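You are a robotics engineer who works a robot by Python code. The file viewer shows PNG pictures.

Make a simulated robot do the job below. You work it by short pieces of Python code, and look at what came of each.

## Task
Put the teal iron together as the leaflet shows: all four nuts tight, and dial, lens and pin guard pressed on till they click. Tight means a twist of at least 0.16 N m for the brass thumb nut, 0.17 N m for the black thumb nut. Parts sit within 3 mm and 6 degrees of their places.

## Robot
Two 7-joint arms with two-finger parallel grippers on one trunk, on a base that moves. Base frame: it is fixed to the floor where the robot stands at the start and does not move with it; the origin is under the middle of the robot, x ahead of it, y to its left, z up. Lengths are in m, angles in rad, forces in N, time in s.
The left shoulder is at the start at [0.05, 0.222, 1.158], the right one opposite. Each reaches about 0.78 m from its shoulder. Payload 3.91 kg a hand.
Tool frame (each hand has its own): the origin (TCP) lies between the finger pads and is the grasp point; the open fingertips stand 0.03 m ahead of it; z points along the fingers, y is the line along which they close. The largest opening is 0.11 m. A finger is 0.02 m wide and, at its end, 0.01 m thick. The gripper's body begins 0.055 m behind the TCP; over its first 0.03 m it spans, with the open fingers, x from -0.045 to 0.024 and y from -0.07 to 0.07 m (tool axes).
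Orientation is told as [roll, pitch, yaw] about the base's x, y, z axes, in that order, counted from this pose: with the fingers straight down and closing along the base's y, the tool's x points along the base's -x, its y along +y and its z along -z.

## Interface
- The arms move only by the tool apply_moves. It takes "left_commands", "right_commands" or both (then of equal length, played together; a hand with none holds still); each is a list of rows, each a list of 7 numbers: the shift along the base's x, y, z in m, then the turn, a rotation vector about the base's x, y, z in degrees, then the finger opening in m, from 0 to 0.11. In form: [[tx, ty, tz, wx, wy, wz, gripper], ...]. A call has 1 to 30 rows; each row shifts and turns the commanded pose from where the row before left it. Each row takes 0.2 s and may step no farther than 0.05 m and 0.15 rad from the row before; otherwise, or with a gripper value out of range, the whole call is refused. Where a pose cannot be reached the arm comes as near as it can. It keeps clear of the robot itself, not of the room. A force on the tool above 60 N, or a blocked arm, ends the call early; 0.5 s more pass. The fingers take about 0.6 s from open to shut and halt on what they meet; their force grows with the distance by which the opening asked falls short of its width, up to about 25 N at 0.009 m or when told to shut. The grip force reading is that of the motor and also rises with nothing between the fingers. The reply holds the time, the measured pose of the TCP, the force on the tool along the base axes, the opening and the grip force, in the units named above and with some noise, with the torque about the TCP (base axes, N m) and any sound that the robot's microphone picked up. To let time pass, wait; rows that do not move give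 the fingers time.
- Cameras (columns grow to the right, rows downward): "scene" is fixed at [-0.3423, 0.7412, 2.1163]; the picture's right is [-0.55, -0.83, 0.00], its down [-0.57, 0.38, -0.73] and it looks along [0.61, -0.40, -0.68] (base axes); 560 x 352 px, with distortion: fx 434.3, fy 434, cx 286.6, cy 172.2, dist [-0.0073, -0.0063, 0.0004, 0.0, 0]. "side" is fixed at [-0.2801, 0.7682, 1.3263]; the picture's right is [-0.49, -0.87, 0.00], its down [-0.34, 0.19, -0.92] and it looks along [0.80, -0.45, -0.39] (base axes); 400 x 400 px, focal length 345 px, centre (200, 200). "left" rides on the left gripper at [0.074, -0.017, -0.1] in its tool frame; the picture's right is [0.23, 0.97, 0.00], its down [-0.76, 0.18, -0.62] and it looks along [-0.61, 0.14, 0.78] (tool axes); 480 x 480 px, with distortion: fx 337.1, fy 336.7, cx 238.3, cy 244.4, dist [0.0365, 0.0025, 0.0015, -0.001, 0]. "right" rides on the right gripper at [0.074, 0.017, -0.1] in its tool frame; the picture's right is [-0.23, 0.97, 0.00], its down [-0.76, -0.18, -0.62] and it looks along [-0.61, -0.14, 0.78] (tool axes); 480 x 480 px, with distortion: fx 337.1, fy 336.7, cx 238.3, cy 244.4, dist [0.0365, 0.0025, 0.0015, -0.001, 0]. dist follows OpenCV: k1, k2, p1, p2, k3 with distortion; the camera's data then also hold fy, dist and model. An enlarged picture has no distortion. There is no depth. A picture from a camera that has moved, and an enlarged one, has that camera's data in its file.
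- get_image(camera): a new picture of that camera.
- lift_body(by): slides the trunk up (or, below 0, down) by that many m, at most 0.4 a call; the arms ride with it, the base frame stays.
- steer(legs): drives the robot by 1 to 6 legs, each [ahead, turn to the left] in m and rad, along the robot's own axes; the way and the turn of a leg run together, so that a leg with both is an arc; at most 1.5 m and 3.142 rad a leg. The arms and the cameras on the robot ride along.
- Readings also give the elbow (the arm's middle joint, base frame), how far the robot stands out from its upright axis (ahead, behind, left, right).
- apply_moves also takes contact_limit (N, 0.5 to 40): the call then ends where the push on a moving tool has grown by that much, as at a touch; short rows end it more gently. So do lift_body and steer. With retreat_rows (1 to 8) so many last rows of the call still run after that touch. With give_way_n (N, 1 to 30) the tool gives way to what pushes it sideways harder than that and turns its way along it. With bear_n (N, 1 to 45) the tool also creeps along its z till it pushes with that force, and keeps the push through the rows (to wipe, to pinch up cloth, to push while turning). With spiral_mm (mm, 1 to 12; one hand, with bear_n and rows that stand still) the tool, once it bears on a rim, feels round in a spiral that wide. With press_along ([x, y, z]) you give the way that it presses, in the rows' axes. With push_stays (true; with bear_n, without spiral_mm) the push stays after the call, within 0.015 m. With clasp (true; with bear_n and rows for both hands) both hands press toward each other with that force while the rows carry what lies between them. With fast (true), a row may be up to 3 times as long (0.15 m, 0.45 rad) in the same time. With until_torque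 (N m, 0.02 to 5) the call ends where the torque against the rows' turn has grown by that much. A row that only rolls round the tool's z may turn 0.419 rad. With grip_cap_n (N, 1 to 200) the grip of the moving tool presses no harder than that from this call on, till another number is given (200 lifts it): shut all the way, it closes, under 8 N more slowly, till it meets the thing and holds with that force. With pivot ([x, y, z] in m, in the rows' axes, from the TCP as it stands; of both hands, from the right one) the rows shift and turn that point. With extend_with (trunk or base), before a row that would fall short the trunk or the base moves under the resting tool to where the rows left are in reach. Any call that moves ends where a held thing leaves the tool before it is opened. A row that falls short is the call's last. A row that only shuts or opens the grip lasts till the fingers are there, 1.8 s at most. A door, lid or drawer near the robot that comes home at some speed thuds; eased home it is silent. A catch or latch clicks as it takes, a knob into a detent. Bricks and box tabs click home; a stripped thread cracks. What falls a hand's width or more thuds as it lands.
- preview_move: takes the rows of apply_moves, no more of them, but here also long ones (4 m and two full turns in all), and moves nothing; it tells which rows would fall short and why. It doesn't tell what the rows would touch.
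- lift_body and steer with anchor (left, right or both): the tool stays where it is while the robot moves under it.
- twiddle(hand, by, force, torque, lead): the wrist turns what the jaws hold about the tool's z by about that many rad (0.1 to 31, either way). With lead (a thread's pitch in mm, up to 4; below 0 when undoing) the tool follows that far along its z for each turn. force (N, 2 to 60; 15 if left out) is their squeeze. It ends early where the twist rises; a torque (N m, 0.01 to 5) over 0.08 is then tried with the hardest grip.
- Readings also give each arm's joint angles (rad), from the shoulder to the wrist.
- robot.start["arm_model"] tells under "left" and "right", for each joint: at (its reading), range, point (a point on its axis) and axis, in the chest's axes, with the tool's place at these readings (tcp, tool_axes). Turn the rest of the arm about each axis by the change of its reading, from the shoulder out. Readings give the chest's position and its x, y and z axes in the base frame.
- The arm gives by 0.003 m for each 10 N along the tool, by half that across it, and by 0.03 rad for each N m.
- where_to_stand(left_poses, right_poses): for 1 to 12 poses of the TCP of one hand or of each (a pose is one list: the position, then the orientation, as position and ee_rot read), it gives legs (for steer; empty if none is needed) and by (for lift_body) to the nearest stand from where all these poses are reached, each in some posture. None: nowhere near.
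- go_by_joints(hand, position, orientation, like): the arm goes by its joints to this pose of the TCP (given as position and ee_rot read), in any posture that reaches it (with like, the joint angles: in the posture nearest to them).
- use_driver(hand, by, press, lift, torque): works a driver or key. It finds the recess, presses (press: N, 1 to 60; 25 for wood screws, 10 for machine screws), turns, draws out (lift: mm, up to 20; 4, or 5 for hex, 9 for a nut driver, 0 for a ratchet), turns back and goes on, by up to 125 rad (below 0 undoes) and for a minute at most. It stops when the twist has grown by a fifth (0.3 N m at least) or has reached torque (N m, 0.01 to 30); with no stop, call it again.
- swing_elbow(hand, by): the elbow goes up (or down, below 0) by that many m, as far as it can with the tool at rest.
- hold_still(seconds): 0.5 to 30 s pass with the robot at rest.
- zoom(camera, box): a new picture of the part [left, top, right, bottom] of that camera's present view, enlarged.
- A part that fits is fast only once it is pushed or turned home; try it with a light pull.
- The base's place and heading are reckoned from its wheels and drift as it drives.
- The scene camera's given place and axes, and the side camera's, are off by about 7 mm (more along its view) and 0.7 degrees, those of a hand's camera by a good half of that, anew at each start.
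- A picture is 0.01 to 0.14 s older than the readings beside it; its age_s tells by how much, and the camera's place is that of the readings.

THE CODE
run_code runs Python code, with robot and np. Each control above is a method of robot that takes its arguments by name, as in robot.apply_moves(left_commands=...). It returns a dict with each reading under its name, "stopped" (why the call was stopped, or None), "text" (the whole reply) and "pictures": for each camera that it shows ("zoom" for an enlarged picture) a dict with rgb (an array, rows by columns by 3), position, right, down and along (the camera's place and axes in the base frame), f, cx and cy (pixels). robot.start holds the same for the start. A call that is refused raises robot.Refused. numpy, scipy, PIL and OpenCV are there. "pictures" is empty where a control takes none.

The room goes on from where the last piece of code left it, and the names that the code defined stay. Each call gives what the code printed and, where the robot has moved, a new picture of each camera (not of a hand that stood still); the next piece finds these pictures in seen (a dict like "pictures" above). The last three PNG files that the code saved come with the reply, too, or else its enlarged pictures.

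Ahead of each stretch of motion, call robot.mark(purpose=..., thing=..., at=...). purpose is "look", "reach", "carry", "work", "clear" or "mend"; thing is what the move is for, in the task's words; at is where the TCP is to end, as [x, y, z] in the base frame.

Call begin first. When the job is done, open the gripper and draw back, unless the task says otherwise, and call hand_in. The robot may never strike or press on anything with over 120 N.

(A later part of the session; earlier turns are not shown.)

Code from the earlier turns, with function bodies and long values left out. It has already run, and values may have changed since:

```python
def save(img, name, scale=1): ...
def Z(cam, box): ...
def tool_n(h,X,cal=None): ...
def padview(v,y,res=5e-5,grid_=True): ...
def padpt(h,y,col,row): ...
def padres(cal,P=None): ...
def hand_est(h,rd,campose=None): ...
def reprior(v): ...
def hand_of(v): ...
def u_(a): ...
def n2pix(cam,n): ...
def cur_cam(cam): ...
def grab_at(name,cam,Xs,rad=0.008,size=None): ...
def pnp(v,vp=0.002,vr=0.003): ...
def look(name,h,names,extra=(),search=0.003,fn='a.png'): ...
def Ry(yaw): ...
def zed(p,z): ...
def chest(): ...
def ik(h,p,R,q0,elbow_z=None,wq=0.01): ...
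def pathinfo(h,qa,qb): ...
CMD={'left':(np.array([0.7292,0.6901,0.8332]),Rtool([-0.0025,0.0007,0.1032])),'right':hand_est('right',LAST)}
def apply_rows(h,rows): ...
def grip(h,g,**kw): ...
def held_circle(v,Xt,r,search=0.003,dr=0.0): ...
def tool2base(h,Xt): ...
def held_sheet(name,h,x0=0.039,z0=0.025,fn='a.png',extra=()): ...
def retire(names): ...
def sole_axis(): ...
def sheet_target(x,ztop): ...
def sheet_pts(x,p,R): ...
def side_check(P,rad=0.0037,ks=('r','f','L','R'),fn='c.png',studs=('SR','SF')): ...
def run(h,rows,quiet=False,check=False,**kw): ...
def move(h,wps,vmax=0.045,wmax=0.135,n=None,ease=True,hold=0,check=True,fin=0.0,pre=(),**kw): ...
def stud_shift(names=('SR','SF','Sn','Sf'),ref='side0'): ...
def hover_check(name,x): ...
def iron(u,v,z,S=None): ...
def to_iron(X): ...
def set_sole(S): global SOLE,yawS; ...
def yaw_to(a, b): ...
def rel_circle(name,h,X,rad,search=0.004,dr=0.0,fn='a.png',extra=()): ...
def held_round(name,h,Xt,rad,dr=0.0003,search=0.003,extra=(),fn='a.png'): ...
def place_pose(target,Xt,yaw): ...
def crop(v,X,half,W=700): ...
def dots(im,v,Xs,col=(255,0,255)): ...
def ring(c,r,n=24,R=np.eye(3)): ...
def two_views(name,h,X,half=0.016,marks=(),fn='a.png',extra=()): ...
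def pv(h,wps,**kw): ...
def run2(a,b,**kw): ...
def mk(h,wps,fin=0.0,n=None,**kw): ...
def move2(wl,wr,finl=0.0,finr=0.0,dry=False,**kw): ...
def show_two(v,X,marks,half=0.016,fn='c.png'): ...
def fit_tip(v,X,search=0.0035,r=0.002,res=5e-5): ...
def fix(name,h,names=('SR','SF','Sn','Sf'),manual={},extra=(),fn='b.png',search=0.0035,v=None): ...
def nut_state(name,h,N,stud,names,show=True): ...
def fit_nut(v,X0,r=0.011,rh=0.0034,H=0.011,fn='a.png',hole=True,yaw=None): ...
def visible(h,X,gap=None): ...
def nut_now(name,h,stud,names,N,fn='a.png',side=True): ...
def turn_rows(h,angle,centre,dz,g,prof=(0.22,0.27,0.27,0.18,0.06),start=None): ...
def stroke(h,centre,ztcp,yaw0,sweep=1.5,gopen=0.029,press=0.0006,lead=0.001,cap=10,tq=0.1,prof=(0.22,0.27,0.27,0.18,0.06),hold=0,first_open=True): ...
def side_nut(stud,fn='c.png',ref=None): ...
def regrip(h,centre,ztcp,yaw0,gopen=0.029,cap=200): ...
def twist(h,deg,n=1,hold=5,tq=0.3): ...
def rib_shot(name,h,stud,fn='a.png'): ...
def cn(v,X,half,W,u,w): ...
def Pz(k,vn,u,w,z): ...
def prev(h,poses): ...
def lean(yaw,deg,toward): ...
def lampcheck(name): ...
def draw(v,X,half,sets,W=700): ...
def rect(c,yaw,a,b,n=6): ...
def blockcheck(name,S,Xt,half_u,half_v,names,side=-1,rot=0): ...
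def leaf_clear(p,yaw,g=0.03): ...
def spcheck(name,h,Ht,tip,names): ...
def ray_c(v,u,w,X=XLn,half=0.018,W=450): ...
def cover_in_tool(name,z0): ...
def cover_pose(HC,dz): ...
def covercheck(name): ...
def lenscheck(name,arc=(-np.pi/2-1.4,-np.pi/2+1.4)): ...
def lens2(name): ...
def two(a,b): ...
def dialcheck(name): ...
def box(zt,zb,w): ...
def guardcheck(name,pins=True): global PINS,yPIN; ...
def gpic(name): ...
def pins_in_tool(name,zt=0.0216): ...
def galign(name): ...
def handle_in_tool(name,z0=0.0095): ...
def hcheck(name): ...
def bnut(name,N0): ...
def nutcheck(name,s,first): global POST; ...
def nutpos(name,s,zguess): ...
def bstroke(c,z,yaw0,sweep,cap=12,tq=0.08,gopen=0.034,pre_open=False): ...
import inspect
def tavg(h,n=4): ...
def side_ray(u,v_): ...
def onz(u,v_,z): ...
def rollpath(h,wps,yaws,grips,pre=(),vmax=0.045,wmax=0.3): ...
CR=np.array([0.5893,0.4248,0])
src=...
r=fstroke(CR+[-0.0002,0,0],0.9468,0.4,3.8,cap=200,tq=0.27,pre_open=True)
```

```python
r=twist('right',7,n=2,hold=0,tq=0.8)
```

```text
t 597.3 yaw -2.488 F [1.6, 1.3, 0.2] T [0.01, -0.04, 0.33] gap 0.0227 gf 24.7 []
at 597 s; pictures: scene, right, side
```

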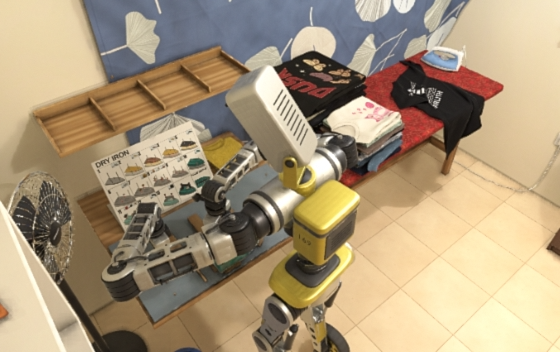

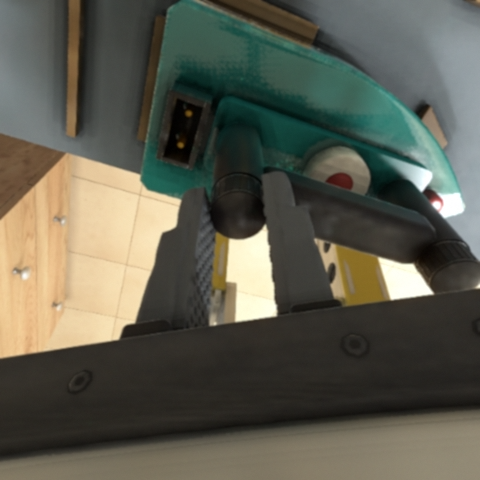

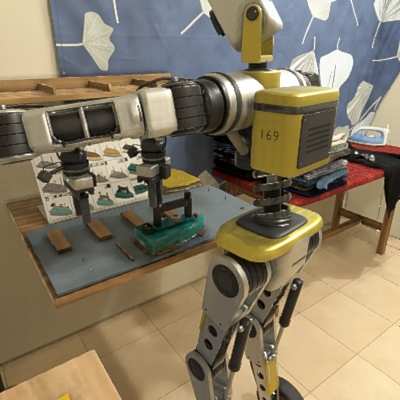

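```python
p,R=CMD['right']
robot.mark(purpose='clear',thing='second black thumb nut',at=[0.66,0.27,1.05])
r=move('right',[(zed(p,0.995),None,0.05),([0.66,0.27,1.05],Ry(-1.9),0.07)],pre=[[0,0,0,0,0,0,0.042]],vmax=0.04)
print([l for l in r['text'].split('\n') if 'heard' in l])
save(Z('side',[130,185,210,265])['rgb'],'c.png',2.2)
save(Z('right',[0,0,480,480])['rgb'],'b.png',1.6)
```

```text
t 600.2 stopped: None
  right [0.6583 0.2692 1.0478] [ 0.002  0.001 -1.886] F [-1.1, -0.1, 0.3] T [-0.01, 0.01, 0.01] gap 0.0701 gf 0.0 elbow [0.7307, -0.0081, 1.1969]
  | right joints allow a turn about the tool's z of: [2.269, -3.491]
   err mm [-1.6 -1.5 -2.2] mrad [-0.2 -1.6 14.5] q [1.449, 0.466, -1.405, 2.128, -1.606, 1.723, 0.641]
[]
at 600 s; pictures: scene, right, side, c.png, b.png
```

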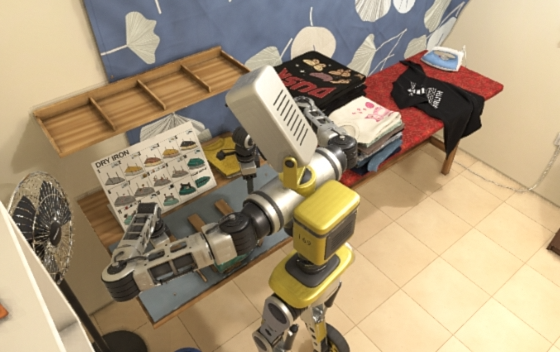

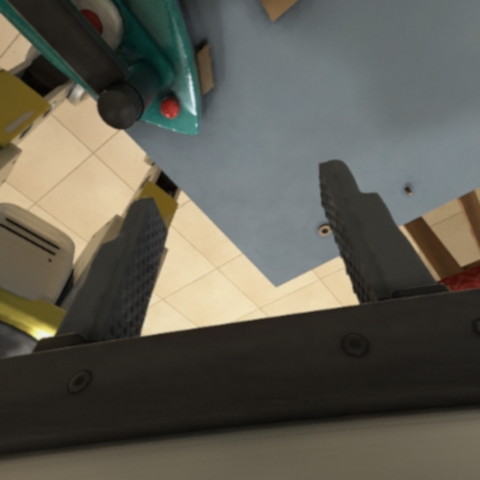

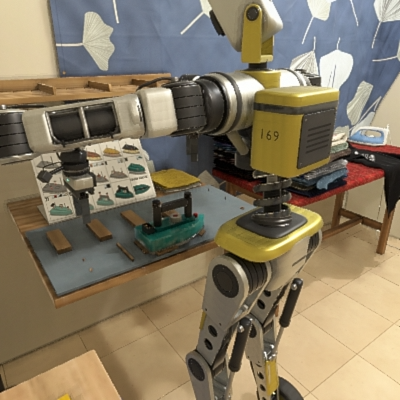

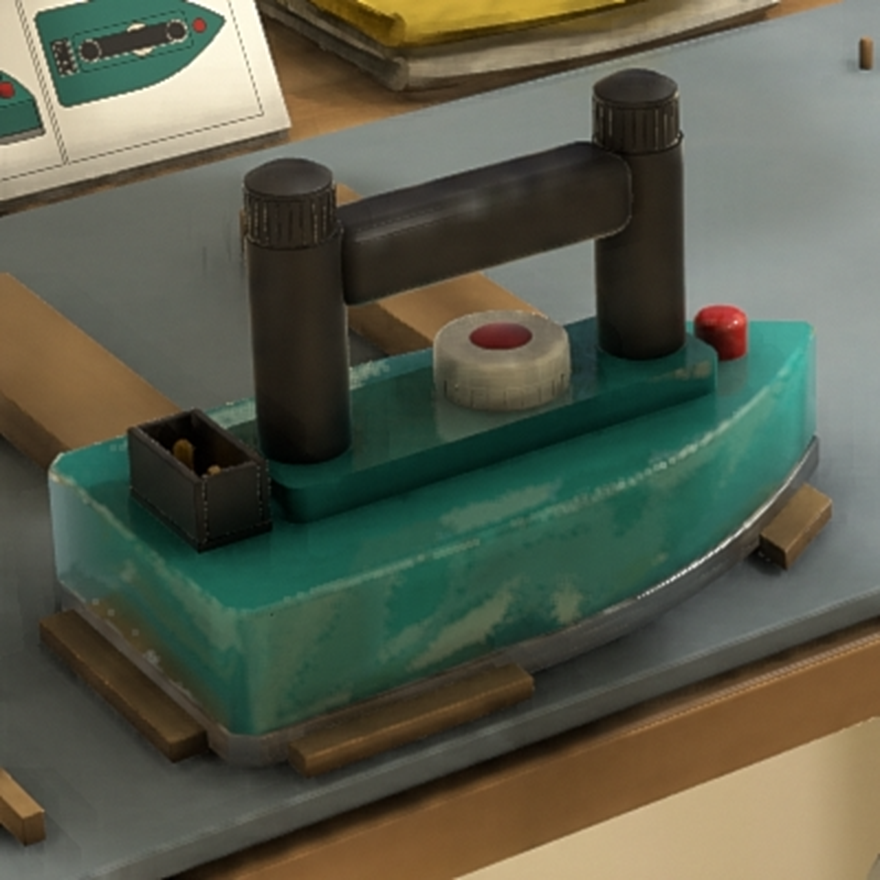

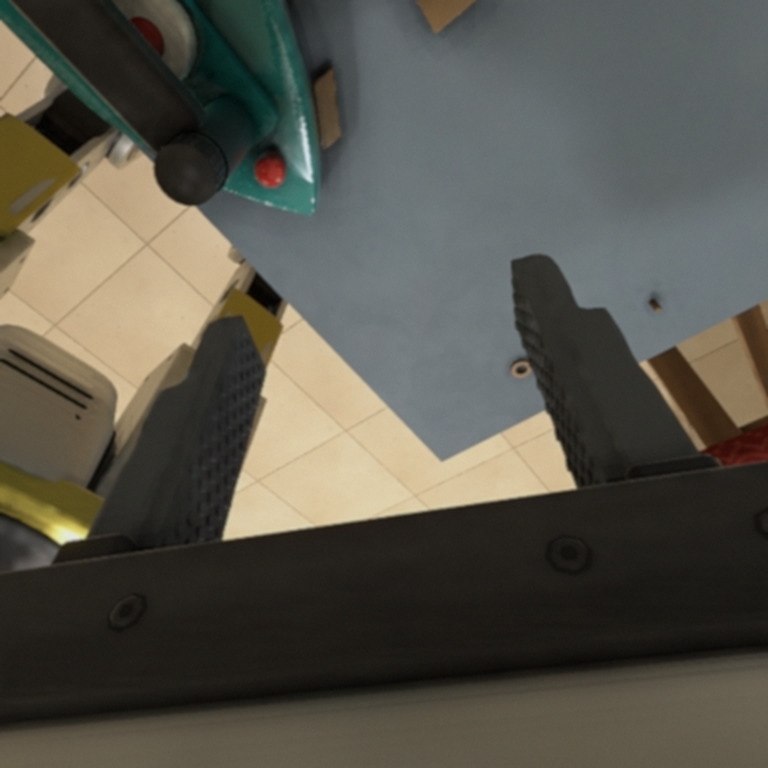

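```python
a=Z('right',[285,190,365,270])['rgb']
b=Z('side',[20,190,240,300])['rgb']
c=Z('scene',[85,140,225,235])['rgb']
save(a,'a.png',1.2); save(b,'b.png',2.6); save(c,'c.png',2.0)
```

```text
at 600 s; pictures: a.png, b.png, c.png
```

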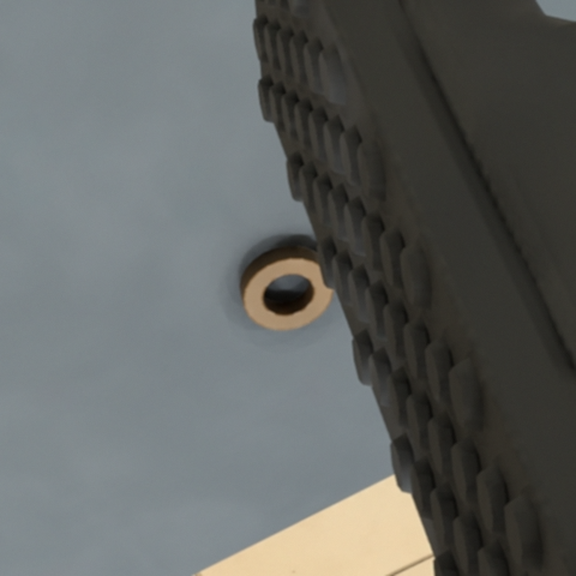

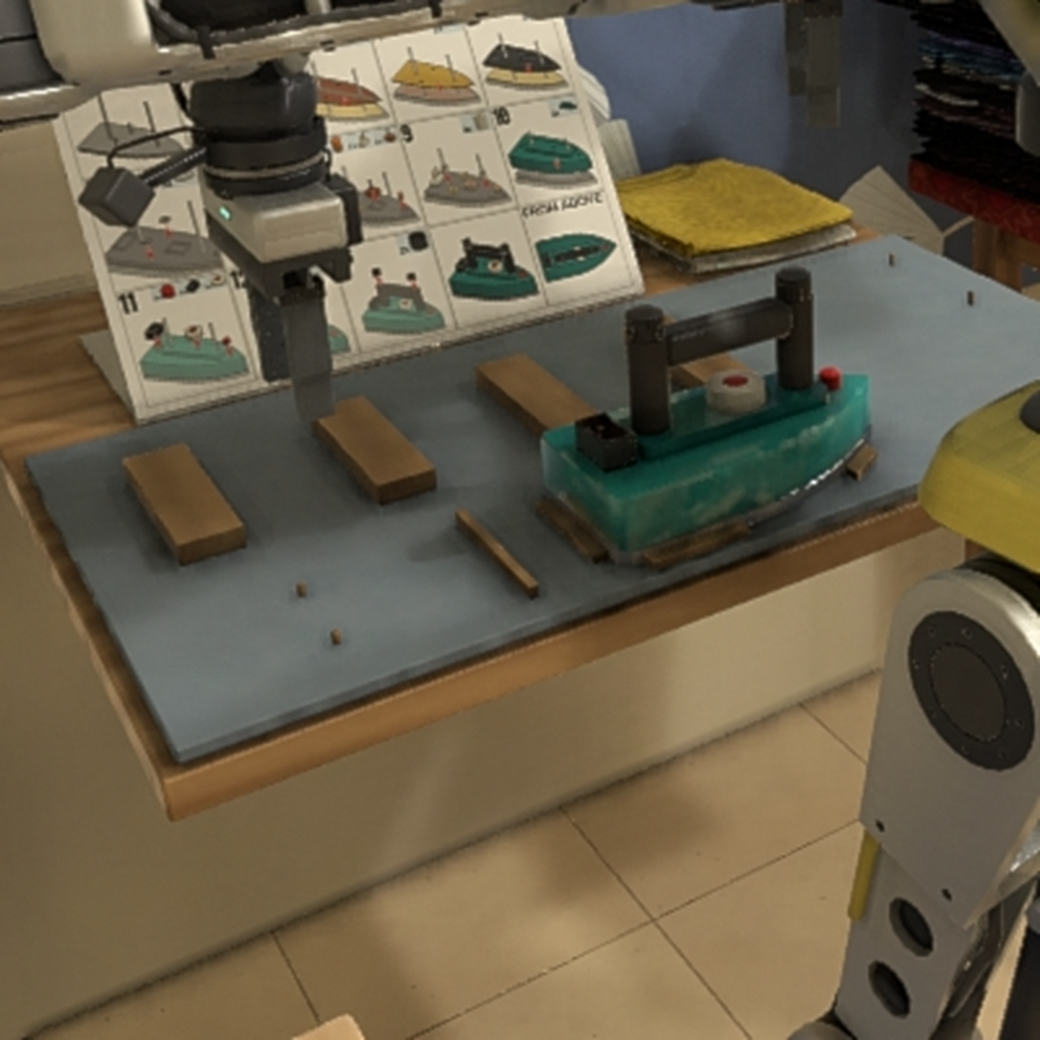

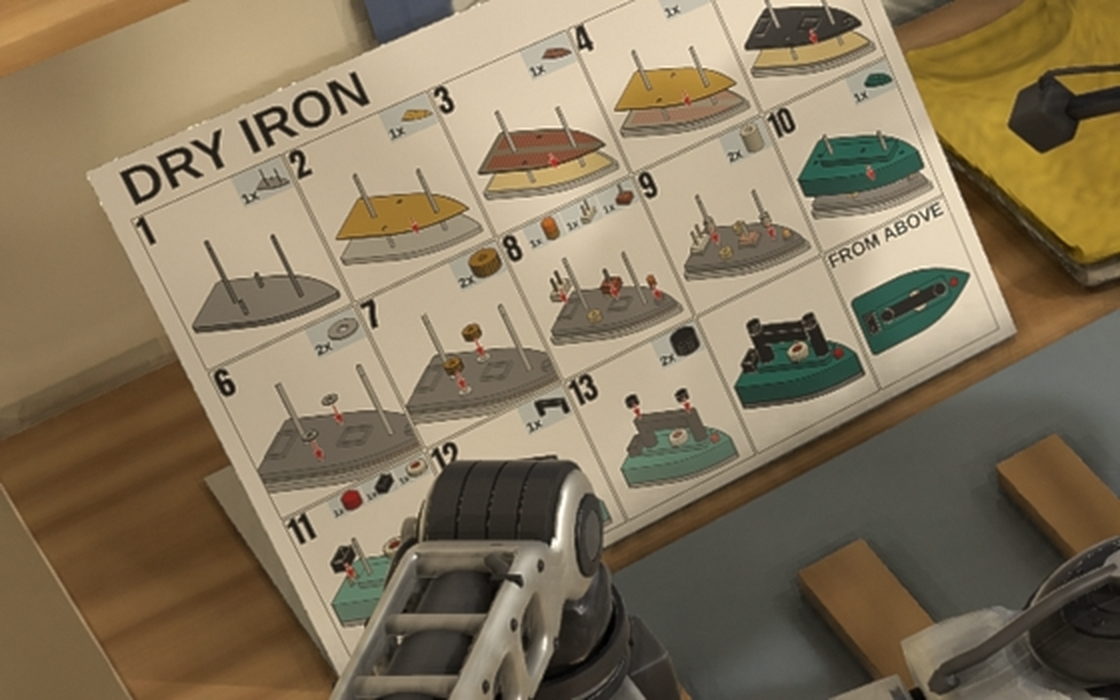

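Request:
hand_in()

```text
Handed in.
```

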